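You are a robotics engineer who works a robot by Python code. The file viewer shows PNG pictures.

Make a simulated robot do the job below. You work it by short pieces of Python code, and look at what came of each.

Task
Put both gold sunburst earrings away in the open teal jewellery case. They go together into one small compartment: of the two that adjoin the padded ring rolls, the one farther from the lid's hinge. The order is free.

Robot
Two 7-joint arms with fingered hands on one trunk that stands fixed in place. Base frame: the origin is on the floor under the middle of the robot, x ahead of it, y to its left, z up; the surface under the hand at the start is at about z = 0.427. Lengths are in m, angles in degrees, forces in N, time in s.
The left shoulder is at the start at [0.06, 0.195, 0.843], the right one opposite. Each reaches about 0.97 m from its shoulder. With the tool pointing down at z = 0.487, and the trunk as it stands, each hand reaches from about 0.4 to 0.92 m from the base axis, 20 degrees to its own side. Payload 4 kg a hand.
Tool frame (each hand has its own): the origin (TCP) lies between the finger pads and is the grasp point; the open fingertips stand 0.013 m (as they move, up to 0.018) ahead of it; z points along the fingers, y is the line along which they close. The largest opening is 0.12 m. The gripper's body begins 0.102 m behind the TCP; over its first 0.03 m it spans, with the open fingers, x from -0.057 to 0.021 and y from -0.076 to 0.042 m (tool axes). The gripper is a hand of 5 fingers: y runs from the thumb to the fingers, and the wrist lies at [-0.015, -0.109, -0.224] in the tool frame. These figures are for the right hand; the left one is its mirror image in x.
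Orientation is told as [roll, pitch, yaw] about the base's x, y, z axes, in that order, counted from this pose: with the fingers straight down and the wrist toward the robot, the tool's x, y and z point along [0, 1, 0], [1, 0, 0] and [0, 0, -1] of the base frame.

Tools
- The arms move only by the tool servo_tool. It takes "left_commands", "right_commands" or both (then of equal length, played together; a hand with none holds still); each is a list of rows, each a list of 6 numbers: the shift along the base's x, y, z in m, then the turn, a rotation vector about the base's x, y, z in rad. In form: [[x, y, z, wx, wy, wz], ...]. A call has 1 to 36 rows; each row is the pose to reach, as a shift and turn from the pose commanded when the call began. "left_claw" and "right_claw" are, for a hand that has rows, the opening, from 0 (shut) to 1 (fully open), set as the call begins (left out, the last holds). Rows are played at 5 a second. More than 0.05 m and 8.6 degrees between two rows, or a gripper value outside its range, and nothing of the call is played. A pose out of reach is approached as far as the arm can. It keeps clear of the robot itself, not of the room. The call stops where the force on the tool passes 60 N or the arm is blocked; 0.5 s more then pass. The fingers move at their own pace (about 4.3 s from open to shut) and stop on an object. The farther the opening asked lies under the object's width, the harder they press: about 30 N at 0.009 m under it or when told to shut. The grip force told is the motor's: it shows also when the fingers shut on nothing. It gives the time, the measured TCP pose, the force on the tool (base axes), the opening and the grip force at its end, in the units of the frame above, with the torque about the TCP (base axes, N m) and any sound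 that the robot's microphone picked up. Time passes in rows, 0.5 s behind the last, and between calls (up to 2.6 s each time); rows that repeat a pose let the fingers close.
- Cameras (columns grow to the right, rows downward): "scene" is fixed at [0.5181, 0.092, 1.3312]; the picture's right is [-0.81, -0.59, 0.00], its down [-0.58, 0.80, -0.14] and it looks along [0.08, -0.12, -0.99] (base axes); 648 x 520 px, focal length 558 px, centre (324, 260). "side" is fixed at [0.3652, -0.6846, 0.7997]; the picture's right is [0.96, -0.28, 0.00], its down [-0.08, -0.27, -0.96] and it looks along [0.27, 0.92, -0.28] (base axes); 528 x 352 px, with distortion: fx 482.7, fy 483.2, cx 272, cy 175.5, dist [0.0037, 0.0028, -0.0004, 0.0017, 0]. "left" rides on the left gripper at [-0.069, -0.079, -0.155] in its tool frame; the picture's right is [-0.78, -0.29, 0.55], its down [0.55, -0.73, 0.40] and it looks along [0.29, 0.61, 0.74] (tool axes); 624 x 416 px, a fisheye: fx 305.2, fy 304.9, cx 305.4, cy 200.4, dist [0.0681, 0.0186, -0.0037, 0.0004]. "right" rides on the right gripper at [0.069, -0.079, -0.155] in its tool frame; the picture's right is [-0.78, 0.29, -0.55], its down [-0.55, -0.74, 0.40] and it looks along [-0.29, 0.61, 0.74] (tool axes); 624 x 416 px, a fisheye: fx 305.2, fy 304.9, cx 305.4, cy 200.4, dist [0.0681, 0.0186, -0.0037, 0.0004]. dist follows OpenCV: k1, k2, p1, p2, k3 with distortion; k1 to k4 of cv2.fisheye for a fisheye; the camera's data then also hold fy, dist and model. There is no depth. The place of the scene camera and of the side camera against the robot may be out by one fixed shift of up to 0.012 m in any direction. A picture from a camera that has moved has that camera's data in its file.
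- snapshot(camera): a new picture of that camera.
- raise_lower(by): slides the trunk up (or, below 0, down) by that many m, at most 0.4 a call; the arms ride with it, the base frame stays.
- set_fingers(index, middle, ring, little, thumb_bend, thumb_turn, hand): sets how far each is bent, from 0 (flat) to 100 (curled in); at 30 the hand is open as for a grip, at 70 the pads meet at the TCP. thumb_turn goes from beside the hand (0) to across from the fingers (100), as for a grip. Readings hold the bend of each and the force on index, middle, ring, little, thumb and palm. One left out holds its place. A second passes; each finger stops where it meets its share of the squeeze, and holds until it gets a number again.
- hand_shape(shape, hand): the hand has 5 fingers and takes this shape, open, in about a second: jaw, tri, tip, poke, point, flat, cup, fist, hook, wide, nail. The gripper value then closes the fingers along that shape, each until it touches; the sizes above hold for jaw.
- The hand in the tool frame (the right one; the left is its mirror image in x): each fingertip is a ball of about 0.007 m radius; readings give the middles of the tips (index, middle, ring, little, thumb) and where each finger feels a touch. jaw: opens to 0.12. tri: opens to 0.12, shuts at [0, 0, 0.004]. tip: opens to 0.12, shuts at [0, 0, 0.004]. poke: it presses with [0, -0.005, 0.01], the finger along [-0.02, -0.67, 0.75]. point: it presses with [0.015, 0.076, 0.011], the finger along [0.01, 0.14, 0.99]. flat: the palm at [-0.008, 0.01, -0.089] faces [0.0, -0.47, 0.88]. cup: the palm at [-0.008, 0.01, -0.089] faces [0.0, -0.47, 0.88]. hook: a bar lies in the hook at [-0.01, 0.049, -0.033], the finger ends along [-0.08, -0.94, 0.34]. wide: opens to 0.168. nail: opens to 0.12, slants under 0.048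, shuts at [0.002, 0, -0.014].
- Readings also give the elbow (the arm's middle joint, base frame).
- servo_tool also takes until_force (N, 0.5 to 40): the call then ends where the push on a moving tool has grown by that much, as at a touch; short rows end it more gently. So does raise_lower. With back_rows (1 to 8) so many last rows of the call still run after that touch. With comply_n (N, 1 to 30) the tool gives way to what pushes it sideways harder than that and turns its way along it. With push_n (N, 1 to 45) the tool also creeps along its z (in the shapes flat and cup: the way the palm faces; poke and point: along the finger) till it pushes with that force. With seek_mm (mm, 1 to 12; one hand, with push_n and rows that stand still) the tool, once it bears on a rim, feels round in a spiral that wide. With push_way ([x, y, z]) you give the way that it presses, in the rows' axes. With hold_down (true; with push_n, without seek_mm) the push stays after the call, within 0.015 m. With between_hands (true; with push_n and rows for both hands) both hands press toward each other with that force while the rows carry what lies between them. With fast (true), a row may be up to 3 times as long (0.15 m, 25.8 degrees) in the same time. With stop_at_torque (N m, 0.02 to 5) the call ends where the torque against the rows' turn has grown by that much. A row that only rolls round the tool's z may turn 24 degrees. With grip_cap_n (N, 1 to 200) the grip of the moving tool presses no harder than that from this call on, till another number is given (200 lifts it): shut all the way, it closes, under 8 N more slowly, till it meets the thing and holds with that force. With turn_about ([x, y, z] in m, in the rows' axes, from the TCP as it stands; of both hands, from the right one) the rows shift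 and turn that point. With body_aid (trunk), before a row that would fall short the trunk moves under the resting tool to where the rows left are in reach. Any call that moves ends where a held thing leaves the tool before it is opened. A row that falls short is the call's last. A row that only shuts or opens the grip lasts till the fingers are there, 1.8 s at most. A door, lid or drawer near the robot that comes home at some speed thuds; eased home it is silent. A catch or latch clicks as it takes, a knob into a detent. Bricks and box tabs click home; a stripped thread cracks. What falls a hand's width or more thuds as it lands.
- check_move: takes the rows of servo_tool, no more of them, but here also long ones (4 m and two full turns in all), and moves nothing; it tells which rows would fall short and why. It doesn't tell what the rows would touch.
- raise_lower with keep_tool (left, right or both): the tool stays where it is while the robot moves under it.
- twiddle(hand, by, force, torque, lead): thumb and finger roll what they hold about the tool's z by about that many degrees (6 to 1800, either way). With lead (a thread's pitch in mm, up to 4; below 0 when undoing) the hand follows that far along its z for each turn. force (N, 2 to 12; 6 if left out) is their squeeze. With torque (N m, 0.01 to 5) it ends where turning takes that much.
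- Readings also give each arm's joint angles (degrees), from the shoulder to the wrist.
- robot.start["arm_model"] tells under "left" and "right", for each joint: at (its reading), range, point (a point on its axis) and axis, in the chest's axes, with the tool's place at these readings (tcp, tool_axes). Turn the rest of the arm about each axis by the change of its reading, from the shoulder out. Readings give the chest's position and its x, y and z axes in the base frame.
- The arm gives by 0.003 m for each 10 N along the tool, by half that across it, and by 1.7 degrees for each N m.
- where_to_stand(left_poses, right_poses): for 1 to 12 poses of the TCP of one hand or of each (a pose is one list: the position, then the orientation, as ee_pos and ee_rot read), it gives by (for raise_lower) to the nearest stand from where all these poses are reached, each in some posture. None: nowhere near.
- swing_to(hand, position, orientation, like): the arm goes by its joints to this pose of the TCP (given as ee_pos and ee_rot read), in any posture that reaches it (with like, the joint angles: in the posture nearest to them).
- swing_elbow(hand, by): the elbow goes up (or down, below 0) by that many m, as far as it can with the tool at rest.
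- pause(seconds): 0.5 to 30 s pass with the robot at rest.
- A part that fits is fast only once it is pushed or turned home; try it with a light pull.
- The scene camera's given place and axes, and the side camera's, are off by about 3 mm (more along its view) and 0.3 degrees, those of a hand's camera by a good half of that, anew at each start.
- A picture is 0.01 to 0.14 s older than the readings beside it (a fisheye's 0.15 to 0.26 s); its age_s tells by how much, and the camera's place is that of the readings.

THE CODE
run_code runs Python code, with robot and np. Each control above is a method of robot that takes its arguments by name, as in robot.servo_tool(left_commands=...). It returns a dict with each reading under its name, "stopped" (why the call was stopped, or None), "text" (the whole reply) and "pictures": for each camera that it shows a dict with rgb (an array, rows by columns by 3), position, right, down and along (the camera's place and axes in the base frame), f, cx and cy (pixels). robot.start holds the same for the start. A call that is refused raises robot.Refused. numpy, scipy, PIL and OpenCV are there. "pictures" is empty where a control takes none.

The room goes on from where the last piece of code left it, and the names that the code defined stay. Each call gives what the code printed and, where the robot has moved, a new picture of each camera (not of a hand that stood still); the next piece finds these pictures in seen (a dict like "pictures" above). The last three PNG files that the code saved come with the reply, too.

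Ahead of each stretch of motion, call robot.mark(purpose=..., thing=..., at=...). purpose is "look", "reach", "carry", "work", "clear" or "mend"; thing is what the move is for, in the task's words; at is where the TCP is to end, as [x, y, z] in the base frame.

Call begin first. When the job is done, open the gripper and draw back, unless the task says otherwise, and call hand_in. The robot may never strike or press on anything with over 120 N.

Request:
begin()

```text
The code runs in /workdir/runs/start0.
time_s: 0.0
left_ee_pos: [0.6079, 0.24, 0.725]
left_ee_rot: [0.0, 0.0, 0.0]
left_contact_force: [0.1, -0.3, -0.7]
left_wrist_torque: [-0.02, -0.01, -0.01]
left_grip_width: 0.1197
left_gripper_force: 0.1
left_shape: jaw
left_bend: [30.0, 30.0, 30.0, 30.0, 30.0, 97.0]
left_finger forces: [0.0, 0.0, 0.0, 0.0, 0.0, 0.1]
left_fingertips: [[-0.0067, 0.067, 0.0055], [0.0109, 0.067, 0.0052], [0.0286, 0.0681, -0.0003], [0.0427, 0.0695, -0.0181], [-0.0002, -0.0667, 0.0016]]
left_joint angles: [-45.4, 28.3, -48.5, 113.1, 1.9, 10.3, -1.1]
left_elbow: [0.213, 0.1874, 1.1629]
right_ee_pos: [0.6327, -0.2411, 0.693]
right_ee_rot: [0.0, 0.0, 0.1]
right_contact_force: [-0.8, 0.3, 0.8]
right_wrist_torque: [0.01, 0.01, -0.01]
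right_grip_width: 0.1197
right_gripper_force: 0.0
right_shape: jaw
right_bend: [30.0, 30.0, 30.0, 30.0, 30.0, 97.0]
right_finger forces: [0.0, 0.1, 0.1, 0.0, 0.0, 0.0]
right_fingertips: [[0.006, 0.0674, 0.0049], [-0.0109, 0.067, 0.0054], [-0.0278, 0.0675, 0.0], [-0.0431, 0.0684, -0.0185], [0.0003, -0.0666, 0.0012]]
right_joint angles: [-35.0, 31.4, -38.9, 111.7, -9.8, 6.1, 9.6]
right_elbow: [0.2475, -0.1951, 1.1424]
trunk travel left (down, up): [-0.265, 0.325]
chest position: [0.0016, 0.0005, 0.8433]
chest axes: [[1.0, 0.0, -0.0021], [0.0, 1.0, 0.0], [0.0021, 0.0, 1.0]]
at 0 s; pictures: scene, right, left, side
```

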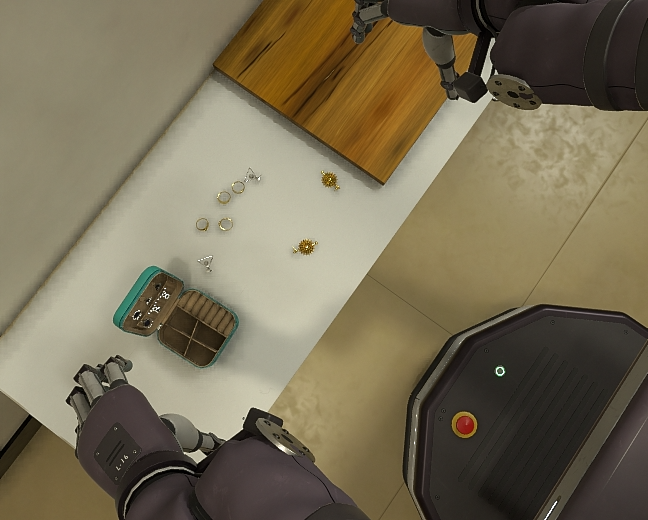

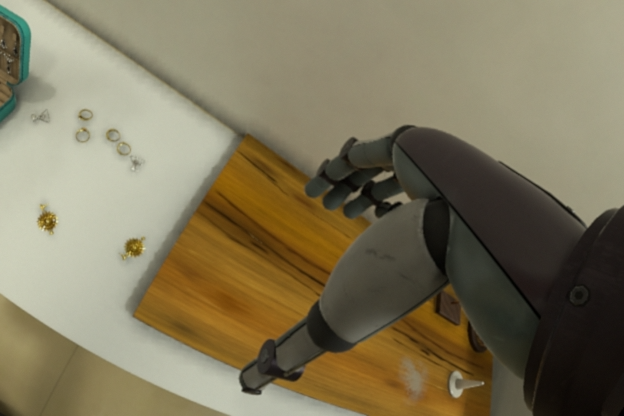

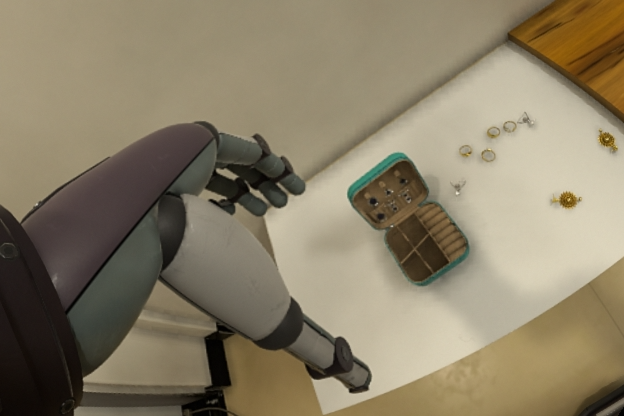

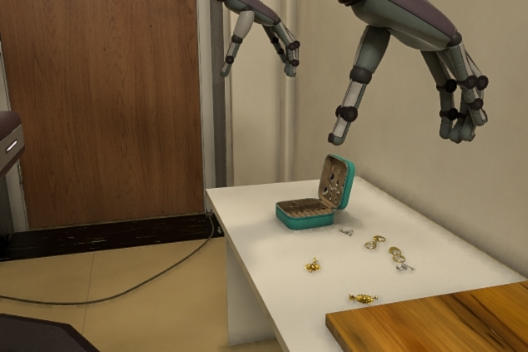

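```python
import cv2
from PIL import Image
print(robot.start.keys())
P=robot.start['pictures']
for k,v in P.items():
    print(k,{a:(b if a!='rgb' else b.shape) for a,b in v.items()})
def crop(p,box,s,name):
    im=Image.fromarray(p['rgb']).crop(box)
    im=im.resize((im.width*s,im.height*s),Image.BICUBIC); im.save(name)
crop(P['scene'],(100,250,260,380),6,'a.png')
crop(P['scene'],(270,150,370,270),8,'b.png')
crop(P['left'],(330,135,490,300),6,'c.png')
print(robot.start['arm_model'])
```

```text
dict_keys(['stopped', 'text', 'time_s', 'left_ee_pos', 'left_ee_rot', 'left_contact_force', 'left_wrist_torque', 'left_grip_width', 'left_gripper_force', 'left_shape', 'left_bend', 'left_finger forces', 'left_fingertips', 'left_joint angles', 'left_elbow', 'right_ee_pos', 'right_ee_rot', 'right_contact_force', 'right_wrist_torque', 'right_grip_width', 'right_gripper_force', 'right_shape', 'right_bend', 'right_finger forces', 'right_fingertips', 'right_joint angles', 'right_elbow', 'trunk travel left (down, up)', 'chest position', 'chest axes', 'pictures', 'arm_model'])
scene {'position': array([0.5181, 0.092 , 1.3312]), 'right': array([-0.8103, -0.586 ,  0.    ]), 'down': array([-0.58  ,  0.8019, -0.1434]), 'along': array([ 0.084 , -0.1162, -0.9897]), 'f': 557.7, 'cx': 324.0, 'cy': 260.0, 'age_s': 0.1, 'rgb': (520, 648, 3)}
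right {'position': array([ 0.5522, -0.1709,  0.8489]), 'right': array([ 0.2916, -0.7845,  0.5473]), 'down': array([-0.7351, -0.5498, -0.3966]), 'along': array([ 0.6121, -0.2866, -0.737 ]), 'f': 305.2, 'cx': 305.4, 'cy': 200.4, 'fy': 304.9, 'dist': array([ 0.0681,  0.0186, -0.0037,  0.0004]), 'model': 'fisheye', 'age_s': 0.163, 'rgb': (416, 624, 3)}
left {'position': array([0.5291, 0.1707, 0.8801]), 'right': array([-0.2907, -0.7853, -0.5466]), 'down': array([-0.7351,  0.549 , -0.3977]), 'along': array([ 0.6124,  0.2862, -0.7369]), 'f': 305.2, 'cx': 305.4, 'cy': 200.4, 'fy': 304.9, 'dist': array([ 0.0681,  0.0186, -0.0037,  0.0004]), 'model': 'fisheye', 'age_s': 0.225, 'rgb': (416, 624, 3)}
side {'position': array([ 0.3652, -0.6846,  0.7997]), 'right': array([ 0.9602, -0.2794,  0.    ]), 'down': array([-0.0776, -0.2667, -0.9606]), 'along': array([ 0.2684,  0.9224, -0.2778]), 'f': 482.7, 'cx': 272.0, 'cy': 175.5, 'fy': 483.2, 'dist': array([ 0.0037,  0.0028, -0.0004,  0.0017,  0.    ]), 'model': 'radial', 'age_s': 0.076, 'rgb': (352, 528, 3)}
{'left': {'at': [-45.37, 28.29, -48.51, 113.13, 1.89, 10.35, -1.05], 'range': [[-129.0, 129.0], [-84.0, 118.0], [-147.0, 147.0], [2.0, 147.0], [-164.0, 164.0], [-115.0, 115.0], [-172.0, 172.0]], 'point': [[0.0586, 0.1377, -0.1557], [0.0583, 0.1947, 0.0004], [0.0933, 0.1931, 0.1001], [0.2104, 0.1893, 0.3203], [0.3194, 0.189, 0.2717], [0.4959, 0.2546, 0.1086], [0.5382, 0.2546, 0.0528]], 'axis': [[-0.0019, 0.3429, 0.9394], [0.7121, 0.6599, -0.2395], [-0.331, 0.0149, -0.9435], [0.008, 0.9999, 0.013], [-0.7378, -0.0028, 0.6751], [-0.0143, 0.9998, -0.0114], [-0.6045, 0.0004, 0.7966]], 'slides': [False, False, False, False, False, False, False], 'tcp': [0.6053, 0.2395, -0.1147], 'tool_axes': [[0.0004, 1.0, -0.0003], [1.0, -0.0004, 0.0034], [0.0034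, -0.0003, -1.0]]}, 'right': {'at': [-35.02, 31.44, -38.89, 111.67, -9.84, 6.05, 9.6], 'range': [[-129.0, 129.0], [-84.0, 118.0], [-147.0, 147.0], [2.0, 147.0], [-164.0, 164.0], [-115.0, 115.0], [-172.0, 172.0]], 'point': [[0.0586, -0.1376, -0.1557], [0.0583, -0.1946, 0.0004], [0.1032, -0.1958, 0.0961], [0.2422, -0.1981, 0.3032], [0.3471, -0.1963, 0.2464], [0.5202, -0.2561, 0.0776], [0.5625, -0.2561, 0.0218]], 'axis': [[0.0019, 0.3429, -0.9394], [-0.5745, 0.7693, 0.2796], [0.4253, -0.0113, 0.905], [-0.0081, 0.9998, 0.0163], [0.684, 0.0175, -0.7293], [-0.1327, 0.986, -0.1009], [0.6045, -0.0001, -0.7966]], 'slides': [False, False, False, False, False, False, False], 'tcp': [0.6296, -0.2411, -0.1458], 'tool_axes': [[0.0001, 1.0, -0.0001], [1.0, -0.0001, 0.0033], [0.0033, -0.0001, -1.0]]}}
at 0 s; pictures: a.png, b.png, c.png
```

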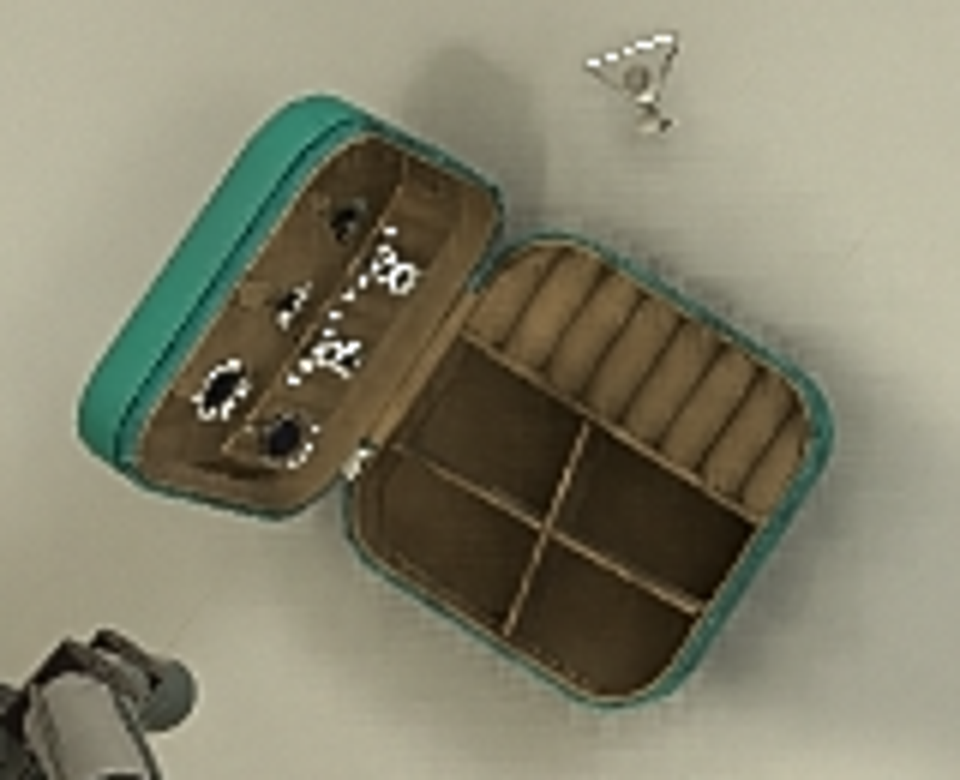

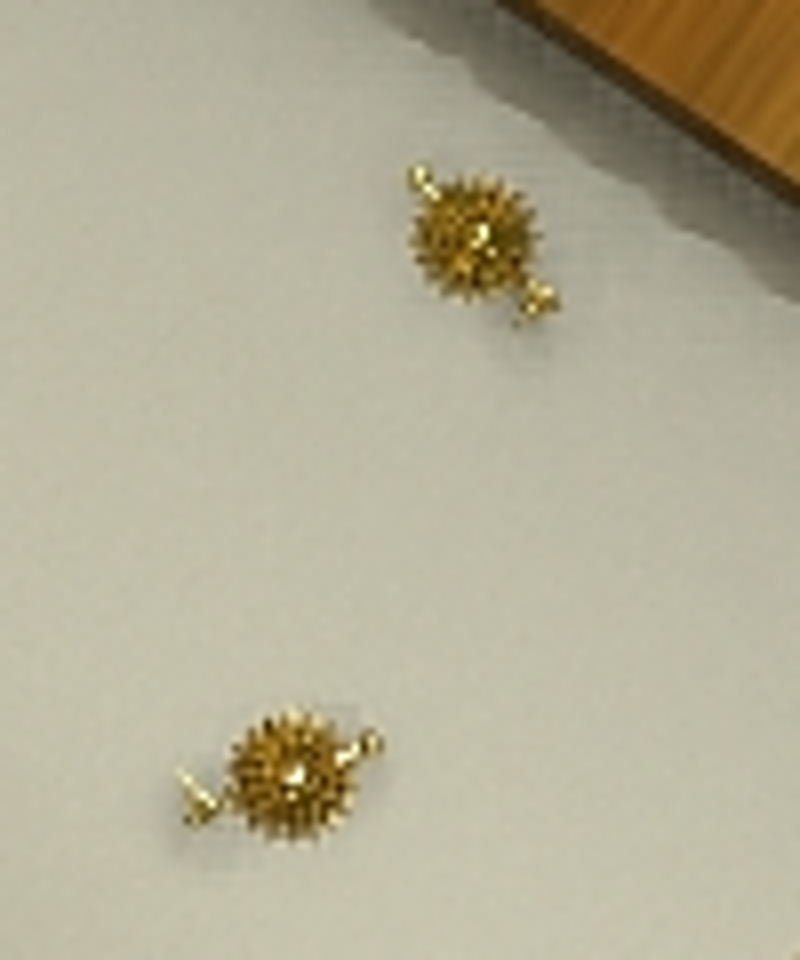

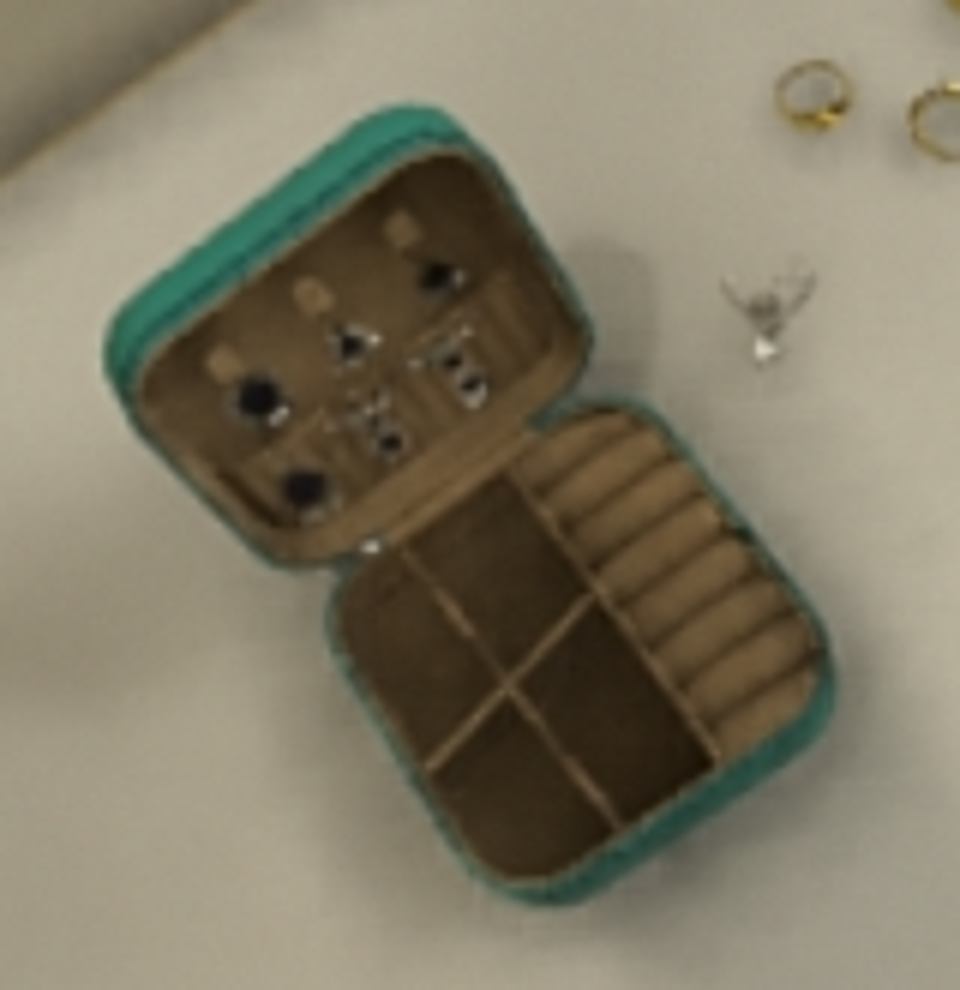

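```python
def ray(p,u,v):
    K=np.array([[p['f'],0,p['cx']],[0,p.get('fy',p['f']),p['cy']],[0,0,1.]])
    pt=np.array([[[u,v]]],float)
    if p.get('model')=='fisheye':
        n=cv2.fisheye.undistortPoints(pt,K,np.array(p['dist'],float))[0,0]
    elif p.get('model')=='radial':
        n=cv2.undistortPoints(pt,K,np.array(p['dist'],float))[0,0]
    else: n=np.array([(u-p['cx'])/p['f'],(v-p['cy'])/p['f']])
    d=n[0]*np.array(p['right'])+n[1]*np.array(p['down'])+np.array(p['along'])
    return np.array(p['position'],float),d/np.linalg.norm(d)
def onz(p,u,v,z):
    o,d=ray(p,u,v); return o+d*(z-o[2])/d[2]
def proj(p,X):
    X=np.atleast_2d(np.array(X,float))-np.array(p['position'])
    c=np.stack([X@p['right'],X@p['down'],X@p['along']],1)
    K=np.array([[p['f'],0,p['cx']],[0,p.get('fy',p['f']),p['cy']],[0,0,1.]])
    if p.get('model')=='fisheye':
        return cv2.fisheye.projectPoints(c[None],np.zeros(3),np.zeros(3),K,np.array(p['dist'],float))[0][0]
    return cv2.projectPoints(c,np.zeros(3),np.zeros(3),K,np.array(p.get('dist',np.zeros(5)),float))[0][:,0]
def tri(obs):
    A=np.zeros((3,3));b=np.zeros(3);R=[]
    for p,u,v in obs:
        o,d=ray(p,u,v);M=np.eye(3)-np.outer(d,d);A+=M;b+=M@o;R.append((o,M))
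    X=np.linalg.solve(A,b)
    return X,[round(float(np.linalg.norm(M@(X-o))),4) for o,M in R]
def snap(c,n=4):
    ps=[]
    for i in range(n):
        r=robot.snapshot(camera=c); ps.append(r['pictures'][c])
    p=dict(ps[-1]); p['rgb']=np.mean([q['rgb'].astype(float) for q in ps],0).round().astype(np.uint8)
    return p
S={c:snap(c,6) for c in ['scene','side','left','right']}
crop(S['side'],(265,145,385,240),8,'a.png')
crop(S['side'],(290,245,390,315),10,'b.png')
crop(S['right'],(20,190,160,275),8,'c.png')
```

```text
at 0 s; pictures: a.png, b.png, c.png
```

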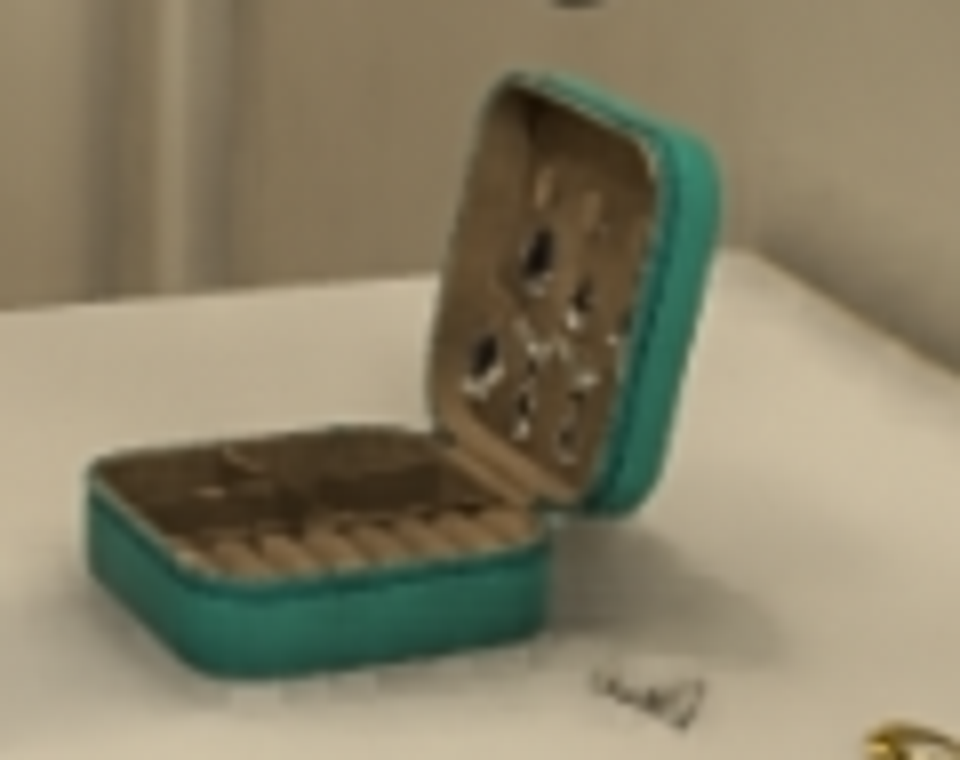

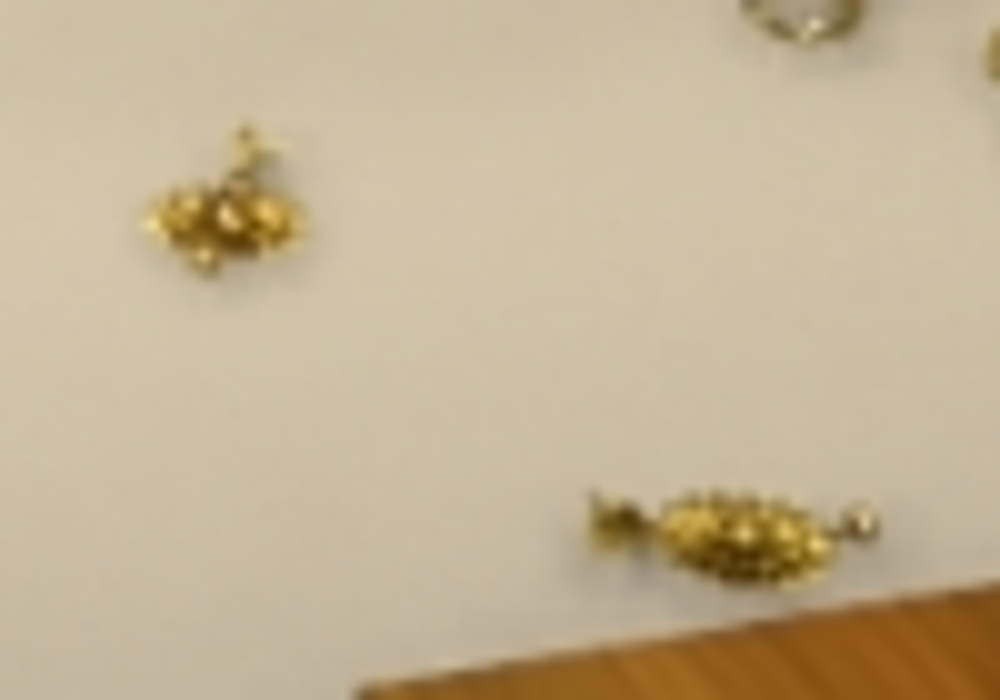

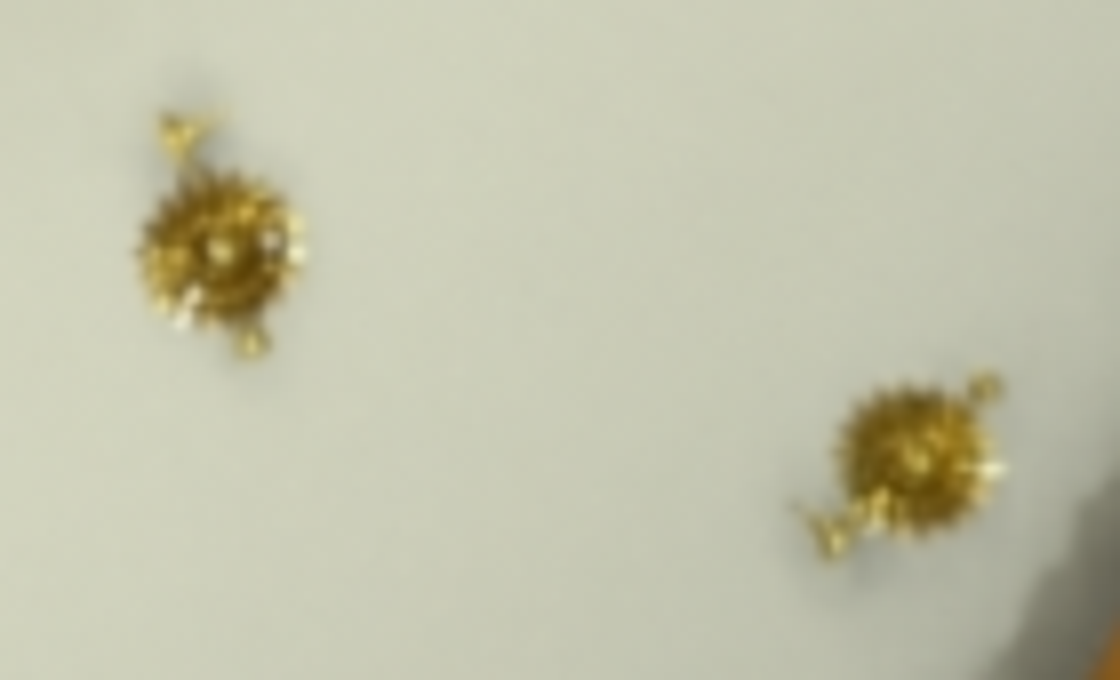

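```python
crop(S['left'],(540,115,624,225),9,'a.png')
def c2(box,s,u,v): return (box[0]+(u+.5)/s-.5, box[1]+(v+.5)/s-.5)
sb=((270,150),8); db=((290,245),10); rb=((20,190),8)
pts={'A':dict(scene=c2(*sb,292,777),side=c2(*db,228,222),right=c2(*rb,222,250)),
'A_ball':dict(scene=c2(*sb,372,742),side=c2(*db,205,260),right=c2(*rb,252,343)),
'A_stud':dict(scene=c2(*sb,200,808),side=c2(*db,248,148),right=c2(*rb,180,135)),
'B':dict(scene=c2(*sb,476,238),side=c2(*db,745,540),right=c2(*rb,915,460)),
'B_ball':dict(scene=c2(*sb,419,177),side=c2(*db,860,523),right=c2(*rb,985,386)),
'B_stud':dict(scene=c2(*sb,540,298),side=c2(*db,615,525),right=c2(*rb,832,538))}
for k,o in pts.items():
    print(k,'all',*tri([(S[c],*uv) for c,uv in o.items()]))
    print('   sc+side',*tri([(S[c],*o[c]) for c in ['scene','side']]))
    for c in o: print('   ',c,onz(S[c],*o[c],0.430).round(4))
cb=((100,250),6); lb=((330,135),6)
cp={'cross':((547,528),(508,686)),'rollmid':((588,418),(596,592)),'rollnear':((762,523),(719,757)),'midnear':((702,612),(619,828)),'midfar':((395,447),(404,546)),'leftmid':((507,635),(428,768)),'rollfar':((463,333),(508,470))}
for k,(a,b) in cp.items():
    print(k,*tri([(S['scene'],*c2(*cb,*a)),(S['left'],*c2(*lb,*b))]), onz(S['scene'],*c2(*cb,*a),.455).round(4), onz(S['left'],*c2(*lb,*b),.455).round(4))
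```

```text
A all [ 0.62936848 -0.01667986  0.4358618 ] [0.0032, 0.0024, 0.0045]
   sc+side [ 0.62989708 -0.01347603  0.43661052] [0.0006, 0.0006]
    scene [ 0.6313 -0.0144  0.43  ]
    side [ 0.6341 -0.0013  0.43  ]
    right [ 0.6298 -0.0193  0.43  ]
A_ball all [ 0.61991832 -0.03140072  0.43802685] [0.0029, 0.0022, 0.004]
   sc+side [ 0.62048233 -0.02850579  0.43856934] [0.0009, 0.0009]
    scene [ 0.6223 -0.0299  0.43  ]
    side [ 0.6256 -0.0129  0.43  ]
    right [ 0.6205 -0.0329  0.43  ]
A_stud all [ 6.39639318e-01 -9.57540943e-05  4.39771932e-01] [0.0034, 0.0028, 0.0048]
   sc+side [0.64022448 0.00319543 0.44075895] [0.0011, 0.0011]
    scene [0.6428 0.0018 0.43  ]
    side [0.6473 0.0238 0.43  ]
    right [ 0.6408 -0.0013  0.43  ]
B all [ 0.66489553 -0.12975208  0.43663623] [0.0028, 0.0013, 0.0034]
   sc+side [ 0.66588515 -0.12715566  0.43640605] [0.0005, 0.0005]
    scene [ 0.6674 -0.1289  0.43  ]
    side [ 0.6706 -0.1173  0.43  ]
    right [ 0.6656 -0.1324  0.43  ]
B_ball all [ 0.68158236 -0.13280179  0.43843493] [0.0028, 0.0014, 0.0034]
   sc+side [ 0.68260994 -0.13028488  0.43824   ] [0.0007, 0.0007]
    scene [ 0.6848 -0.1326  0.43  ]
    side [ 0.6891 -0.1177  0.43  ]
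    right [ 0.683  -0.1353  0.43  ]
B_stud all [ 0.64599127 -0.12611755  0.44011844] [0.0028, 0.0013, 0.0033]
   sc+side [ 0.64707396 -0.12364593  0.43991831] [0.0006, 0.0006]
    scene [ 0.6491 -0.1263  0.43  ]
    side [ 0.6542 -0.1082  0.43  ]
    right [ 0.6469 -0.1281  0.43  ]
cross [0.68617164 0.20671494 0.46789608] [0.0011, 0.0011] [0.689  0.2095 0.455 ] [0.6907 0.2068 0.455 ]
rollmid [0.69416874 0.17802763 0.46956381] [0.0014, 0.0014] [0.6978 0.1808 0.455 ] [0.6993 0.177  0.455 ]
rollnear [0.63997892 0.17263321 0.48613258] [0.0002, 0.0002] [0.6446 0.1758 0.455 ] [0.6486 0.1726 0.455 ]
midnear [0.63933111 0.1991435  0.48149674] [0.0005, 0.0005] [0.6433 0.203  0.455 ] [0.6464 0.2005 0.455 ]
midfar [0.72879954 0.21177172 0.4740159 ] [0.0017, 0.0017] [0.7339 0.2162 0.455 ] [0.7377 0.2119 0.455 ]
leftmid [0.67693491 0.23239363 0.47334092] [0.0017, 0.0017] [0.6806 0.2371 0.455 ] [0.6833 0.2334 0.455 ]
rollfar [0.73442973 0.18018181 0.46686775] [0.0011, 0.0011] [0.7378 0.1824 0.455 ] [0.7399 0.1794 0.455 ]
at 0 s; pictures: a.png
```

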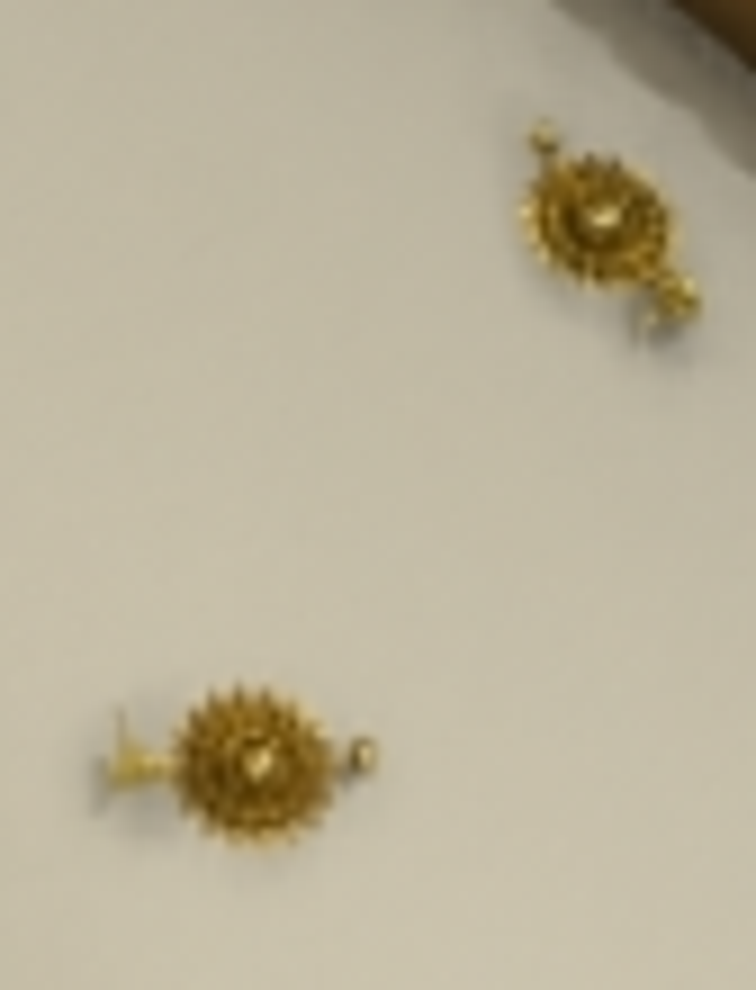

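```python
l2=((540,115),9)
for k,uv in {'A':(253,765),'A_ball':(361,755),'A_stud':(130,768),'B':(597,221),'B_ball':(543,136),'B_stud':(677,297)}.items():
    pts[k]['left']=c2(*l2,*uv)
for k,o in pts.items():
    X,e=tri([(S[c],*o[c]) for c in ['left','right']]); Y,e2=tri([(S[c],*o[c]) for c in ['scene','side']])
    print(k,X.round(4),e,(X-Y).round(4))
def ortho(p,c,z,half=0.07,res=0.00015,grid=0.01,yaw=0):
    n=int(2*half/res)
    a=(half-(np.arange(n)+.5)*res)
    XX,YY=np.meshgrid(a,a,indexing='ij')
    cs,sn=np.cos(np.radians(yaw)),np.sin(np.radians(yaw))
    W=np.stack([c[0]+cs*XX.ravel()-sn*YY.ravel(),c[1]+sn*XX.ravel()+cs*YY.ravel(),np.full(n*n,z)],1)
    uv=proj(p,W).astype(np.float32).reshape(n,n,2)
    im=cv2.remap(p['rgb'],uv[...,0],uv[...,1],cv2.INTER_CUBIC)
    im=(255*(im/255.)**0.75).astype(np.uint8)
    if grid:
        ov=im.copy()
        for g in np.arange(-int(half/grid),int(half/grid)+1)*grid:
            i=int(round((half-g)/res))
            cv2.line(ov,(0,i),(n,i),(0,0,255),1);cv2.line(ov,(i,0),(i,n),(0,0,255),1)
        im=cv2.addWeighted(im,.75,ov,.25,0)
        for g in np.arange(-int(half/grid),int(half/grid)+1)*grid:
            i=int(round((half-g)/res))
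            cv2.putText(im,'%.3f'%(g+(c[0] if yaw==0 else 0)),(0,i),0,.4,(255,0,0));cv2.putText(im,'%.3f'%(g+(c[1] if yaw==0 else 0)),(i-20,12),0,.4,(255,0,0))
    return im
Image.fromarray(ortho(S['scene'],(0.69,0.19),0.465)).save('a.png')
Image.fromarray(ortho(S['left'],(0.69,0.19),0.459)).save('b.png')
crop(S['right'],(0,0,70,130),8,'c.png')
```

```text
A [ 0.6321 -0.0184  0.4281] [0.0019, 0.0019] [ 0.0022 -0.0049 -0.0085]
A_ball [ 0.6226 -0.0326  0.4296] [0.002, 0.002] [ 0.0022 -0.004  -0.009 ]
A_stud [ 0.6426 -0.0014  0.431 ] [0.0019, 0.0019] [ 0.0023 -0.0046 -0.0098]
B [ 0.6682 -0.1321  0.4285] [0.0021, 0.0021] [ 0.0023 -0.005  -0.0079]
B_ball [ 0.6845 -0.1353  0.4318] [0.002, 0.002] [ 0.0019 -0.005  -0.0064]
B_stud [ 0.6482 -0.1283  0.4336] [0.0021, 0.0021] [ 0.0011 -0.0047 -0.0063]
at 0 s; pictures: a.png, b.png, c.png
```

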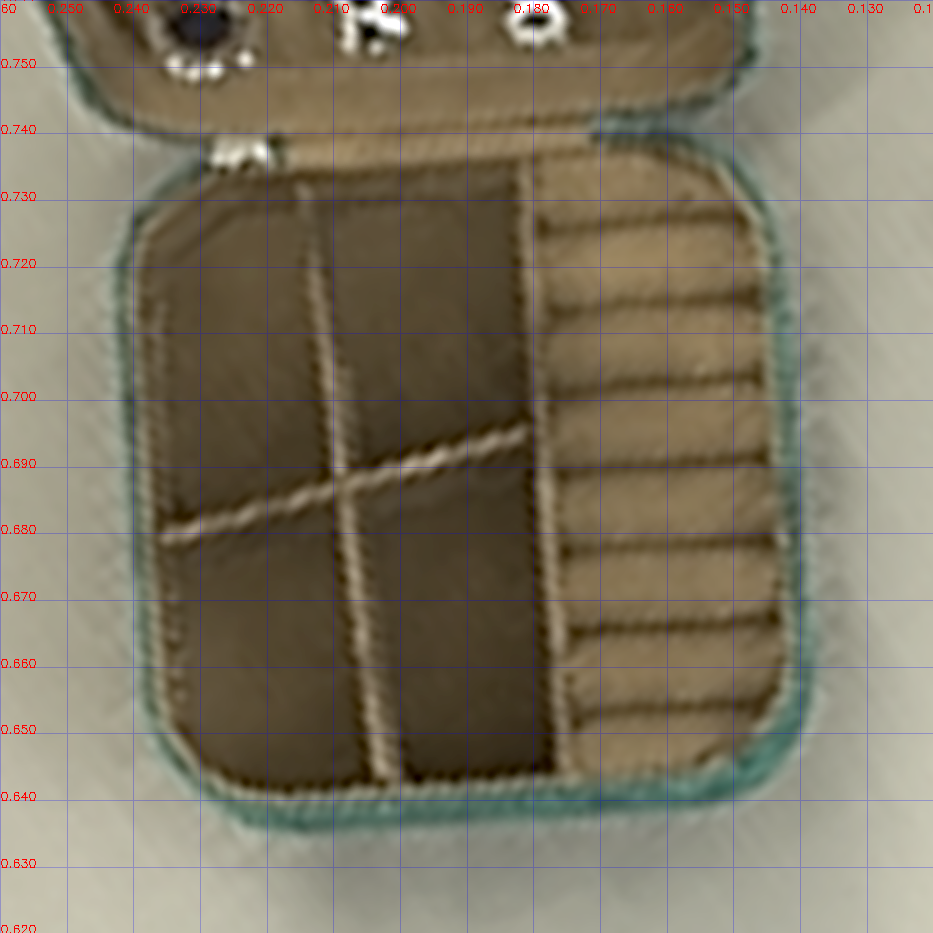

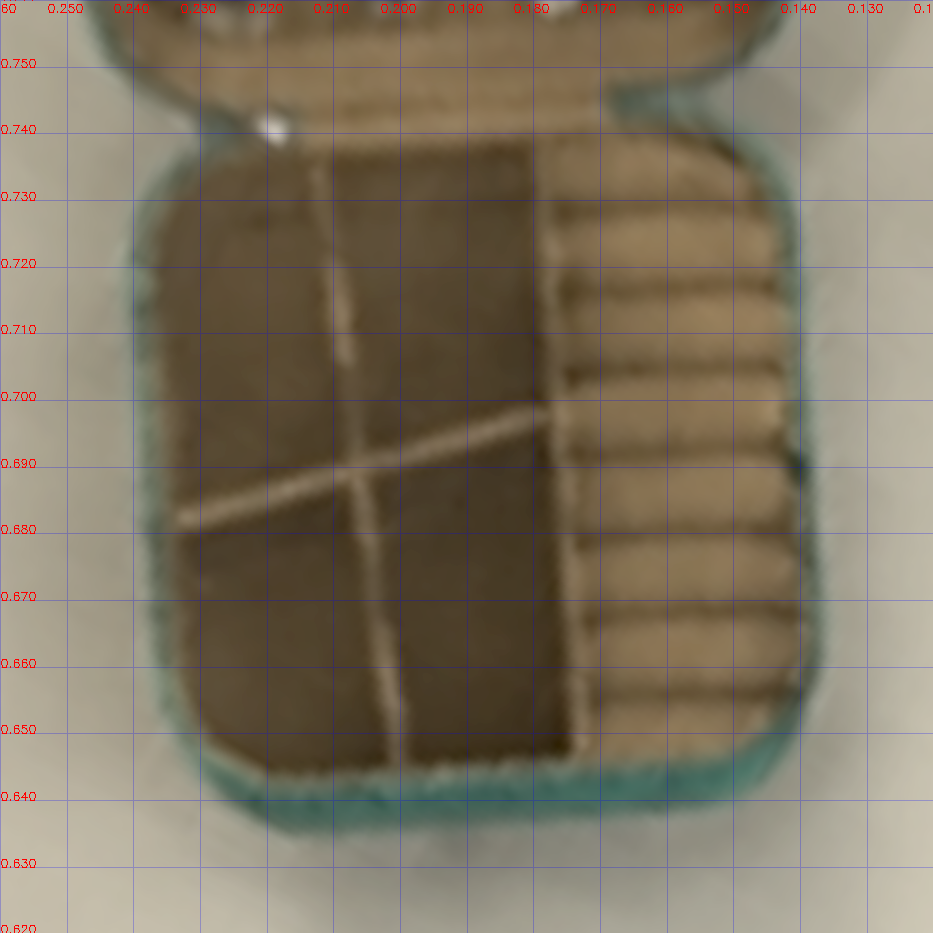

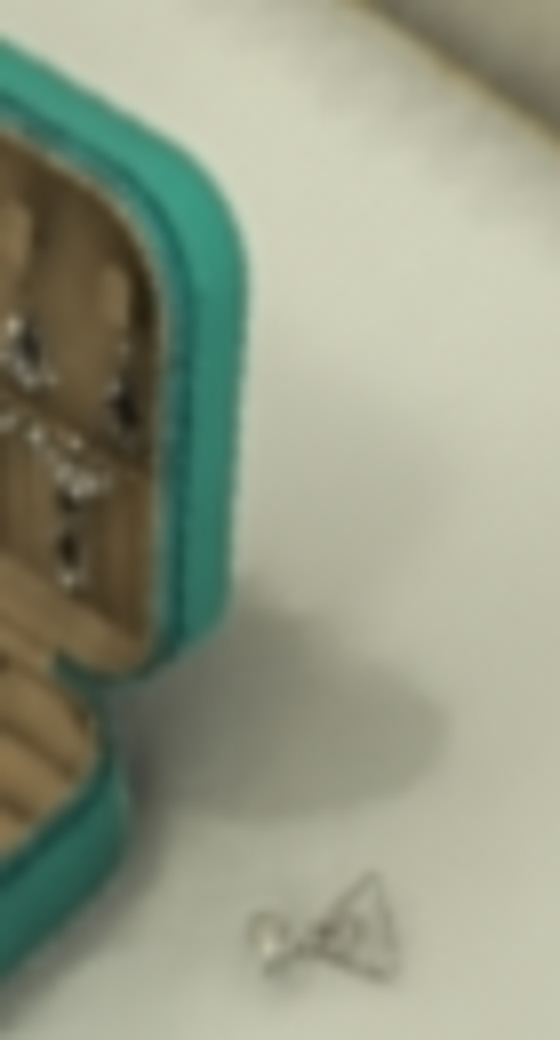

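```python
from scipy.spatial.transform import Rotation as Rot, Slerp
R0=np.array([[0,1,0],[1,0,0],[0,0,-1.]]).T
def Rof(rpy): return Rot.from_euler('xyz',rpy,degrees=True).as_matrix()@R0
last=robot.start
def row_to(h,pos,rpy,r=None):
    r=r or last
    return list(np.array(pos)-np.array(r[h+'_ee_pos']))+list(Rot.from_matrix(Rof(rpy)@Rof(r[h+'_ee_rot']).T).as_rotvec())
sh=np.array([0.002,-0.0047,-0.007])
X,e=tri([(S['scene'],384,183),(S['side'],325.5,313.5)]);print('board corner',X+sh,e)
print('far corner',onz(S['scene'],214,65,X[2])+sh)
print(tri([(S['left'],508,33),(S['right'],248,134)]))
for h,poses in [('left',[((.632,-.018,.50),(0,0,-33)),((.632,-.018,.43),(0,0,-33)),((.632,-.018,.50),(0,0,-33)),((.669,.189,.5),(0,0,-85)),((.669,.189,.46),(0,0,-85)),((.669,.189,.5),(0,0,-85)),((.668,-.132,.5),(0,0,-101)),((.668,-.132,.43),(0,0,-101))]),
 ('right',[((.668,-.132,.5),(0,0,79)),((.668,-.132,.43),(0,0,79)),((.668,-.132,.5),(0,0,79)),((.669,.189,.5),(0,0,95)),((.669,.189,.46),(0,0,95))])]:
    r=robot.check_move(**{h+'_commands':[row_to(h,*p) for p in poses]}); print(h,r['text'])
ims=[[ortho(S[c],np.array(q)-(sh[:2] if c=='scene' else 0),0.430+(0.007 if c=='scene' else 0),half=.03,res=.00015) for c in ['scene','left','right']] for q in [(.632,-.018),(.668,-.132)]]
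Image.fromarray(np.vstack([np.hstack(i) for i in ims])).save('a.png')
```

```text
board corner [ 0.58957869 -0.17550752  0.44482618] [0.0003, 0.0003]
far corner [ 0.93811014 -0.17570229  0.44482618]
(array([ 0.94279069, -0.17811148,  0.4429956 ]), [0.0023, 0.0023])
left every row is in reach
left fingertips at the last pose, as now bent (base frame): [[0.649, -0.197, 0.426], [0.666, -0.2, 0.426], [0.682, -0.205, 0.431], [0.697, -0.208, 0.449], [0.68, -0.067, 0.429]]
right every row is in reach
right fingertips at the last pose, as now bent (base frame): [[0.656, 0.255, 0.457], [0.673, 0.257, 0.457], [0.69, 0.259, 0.462], [0.705, 0.261, 0.48], [0.674, 0.122, 0.46]]
at 0 s; pictures: scene, side, a.png
```

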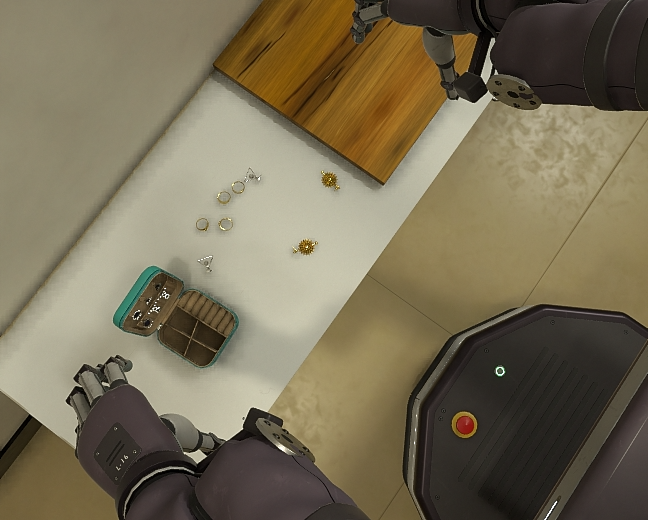

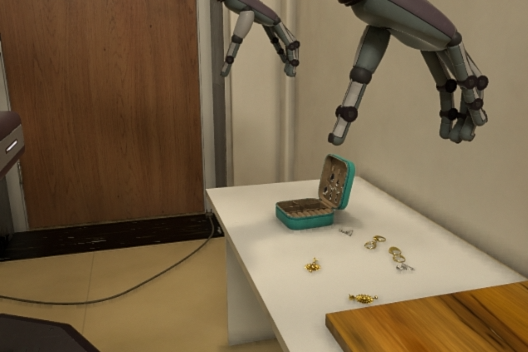

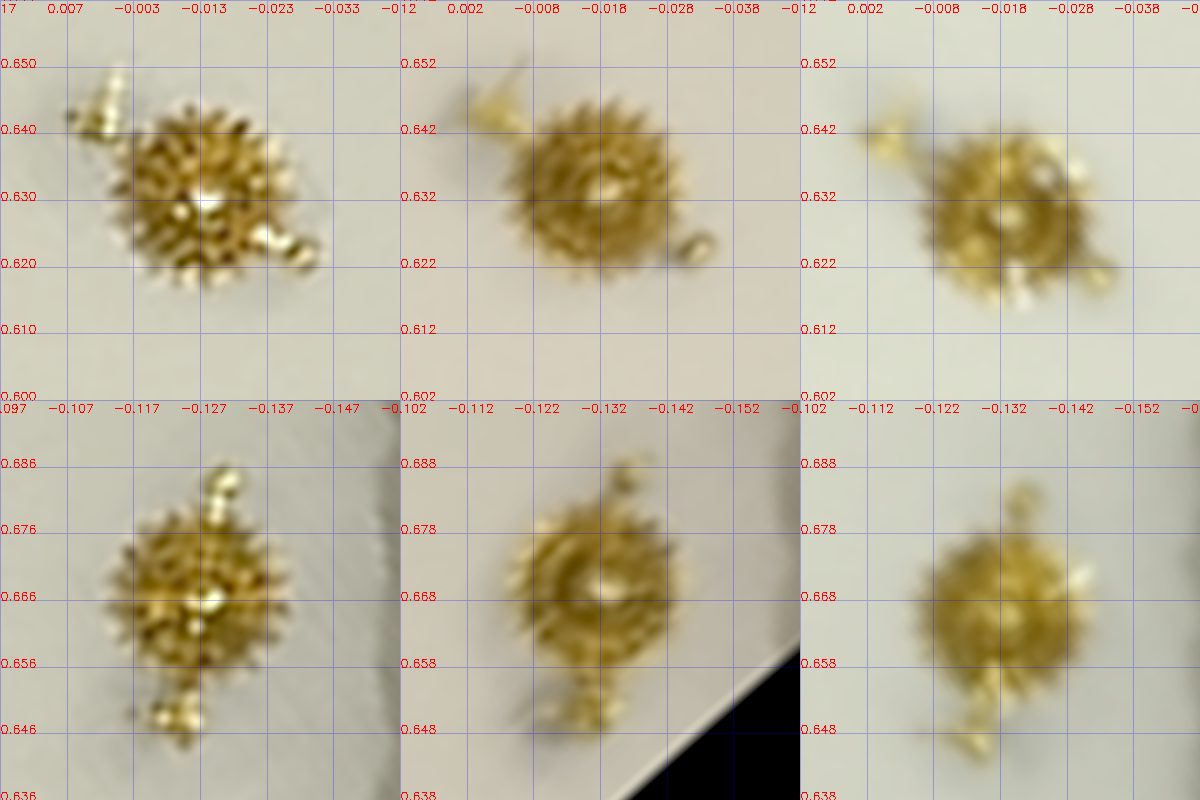

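```python
def show(r,h='left'):
    global last
    last=r
    print('stopped',r['stopped'],'t',r['time_s'])
    for k in ['ee_pos','ee_rot','contact_force','grip_width','gripper_force','bend','finger forces','fingertips','joint angles','elbow']:
        print(' ',k,r.get(h+'_'+k))
    for l in r['text'].split('\n'):
        if not any(l.startswith(s) for s in ['right_','left_','time_s','chest','trunk']) or 'touch' in l: print('  |',l)
    print('  tips base',tips(r,h).round(4).tolist())
def tips(r,h='left'):
    return np.array(r[h+'_ee_pos'])+np.array(r[h+'_fingertips'])@Rof(r[h+'_ee_rot']).T
def path(h,way,rpy,n,r=None,turn=(0,1)):
    """Bezier from the present TCP by control points to the last, eased; turn spread over a part of the way"""
    r=r or last
    p0=np.array(r[h+'_ee_pos']); C=[p0]+[np.array(w,float) for w in way]
    rv=Rot.from_matrix(Rof(rpy)@Rof(r[h+'_ee_rot']).T).as_rotvec()
    rows=[]
    for i in range(1,n+1):
        t=i/n; s=t*t*(3-2*t); Q=list(C)
        while len(Q)>1: Q=[a*(1-s)+b*s for a,b in zip(Q[:-1],Q[1:])]
        u=np.clip((t-turn[0])/(turn[1]-turn[0]),0,1); u=u*u*(3-2*u)
        rows.append([float(x) for x in list(Q[0]-p0)+list(rv*u)])
    return rows
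robot.mark(purpose='reach',thing='first gold sunburst earring',at=[0.632,-0.018,0.43])
r=robot.hand_shape(shape='nail',hand='left'); show(r)
rows=path('left',[(0.632,-0.018,0.60),(0.632,-0.018,0.475)],(0,0,-33),16)
r=robot.servo_tool(left_commands=rows,left_claw=0.31); show(r)
```

```text
stopped None t 0.9
  ee_pos [0.608, 0.2402, 0.7253]
  ee_rot [0.0, 0.1, 0.0]
  contact_force [0.6, 0.5, 0.4]
  grip_width 0.1198
  gripper_force 0.0
  bend [30.0, 92.0, 92.0, 93.0, 30.0, 97.0]
  finger forces [0.0, 0.0, 0.0, 0.0, 0.0, 0.0]
  fingertips [[0.0001, 0.0675, 0.0049], [0.0078, -0.008, -0.0535], [0.0241, -0.0118, -0.06], [0.0381, -0.012, -0.0668], [-0.0006, -0.0668, 0.0005]]
  joint angles [-45.3, 28.3, -48.5, 113.0, 1.9, 10.5, -1.0]
  elbow [0.213, 0.1874, 1.1629]
  tips base [[0.6755, 0.2403, 0.7203], [0.6001, 0.248, 0.7788], [0.5963, 0.2643, 0.7853], [0.5961, 0.2783, 0.7921], [0.5412, 0.2396, 0.7249]]
stopped None t 5.3
  ee_pos [0.632, -0.0169, 0.4751]
  ee_rot [-0.2, -0.3, -33.0]
  contact_force [0.5, 0.0, 0.5]
  grip_width 0.0374
  gripper_force 0.1
  bend [66.0, 93.0, 95.0, 96.0, 45.0, 100.0]
  finger forces [0.1, 0.0, 0.0, 0.1, 0.0, 0.1]
  fingertips [[0.0001, 0.0259, -0.0126], [0.0079, -0.0075, -0.056], [0.0243, -0.0101, -0.0651], [0.0371, -0.0106, -0.0742], [-0.0002, -0.0267, -0.0151]]
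  joint angles [-27.2, 63.9, -12.8, 99.2, -7.1, -11.7, -6.8]
  elbow [0.3575, 0.1011, 1.006]
  | left joints allow a turn about the tool's z of: [130.0, -160.0]
  tips base [[0.6537, -0.0308, 0.4878], [0.6299, -0.0059, 0.531], [0.6366, 0.0094, 0.5401], [0.6431, 0.0204, 0.5491], [0.6095, -0.0024, 0.4901]]
at 5 s; pictures: scene, left, side
```

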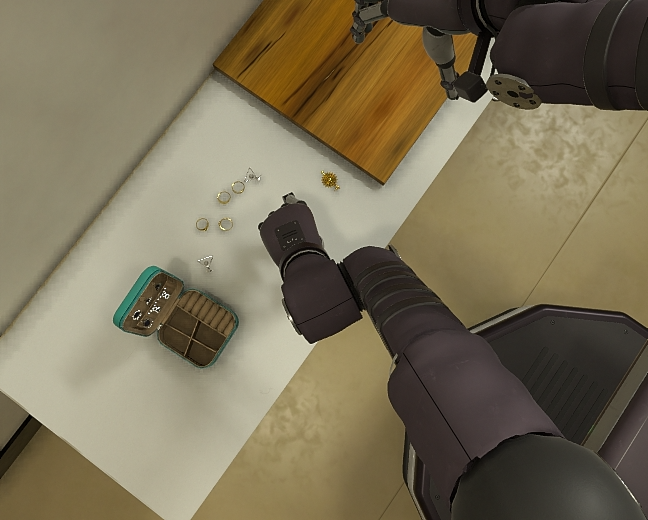

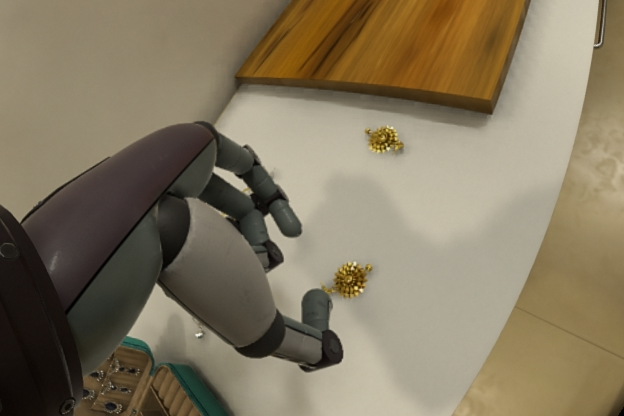

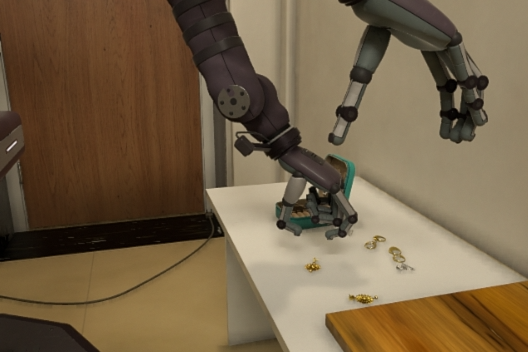

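```python
H1={c:snap(c,5) for c in ['left','right','side']}
rr=robot.snapshot(camera='left'); print(rr.keys()); 
def mk(p,box,s,name,marks=[],rad=0.0075):
    im=np.array(Image.fromarray(p['rgb']).crop(box).resize(((box[2]-box[0])*s,(box[3]-box[1])*s),Image.BICUBIC))
    im=(255*(im/255.)**0.75).astype(np.uint8)
    for X in marks:
        X=np.array(X); d=X-p['position']; d/=np.linalg.norm(d); a=np.cross(d,[0,0.1,1]);a/=np.linalg.norm(a);b=np.cross(d,a)
        C=[X]+[X+rad*(np.cos(t)*a+np.sin(t)*b) for t in np.linspace(0,6.283,30)]
        for u,v in proj(p,C):
            cv2.circle(im,(int((u-box[0]+.5)*s),int((v-box[1]+.5)*s)),1,(255,0,0),-1)
    Image.fromarray(im).save(name)
T=tips(last)[[0,4]]
mk(H1['left'],(260,195,390,335),7,'a.png',T)
mk(H1['side'],(265,185,375,285),9,'b.png',T)
Image.fromarray(np.hstack([ortho(H1['left'],q,.430,half=.03,res=.0001) for q in [(.632,-.018),(.668,-.132)]])).save('c.png')
print(H1['left']['position'],seen['left']['position'])
```

```text
dict_keys(['stopped', 'text', 'taken', 'pictures'])
[ 0.5267 -0.0308  0.6304] [ 0.5267 -0.0308  0.6304]
at 5 s; pictures: a.png, b.png, c.png
```

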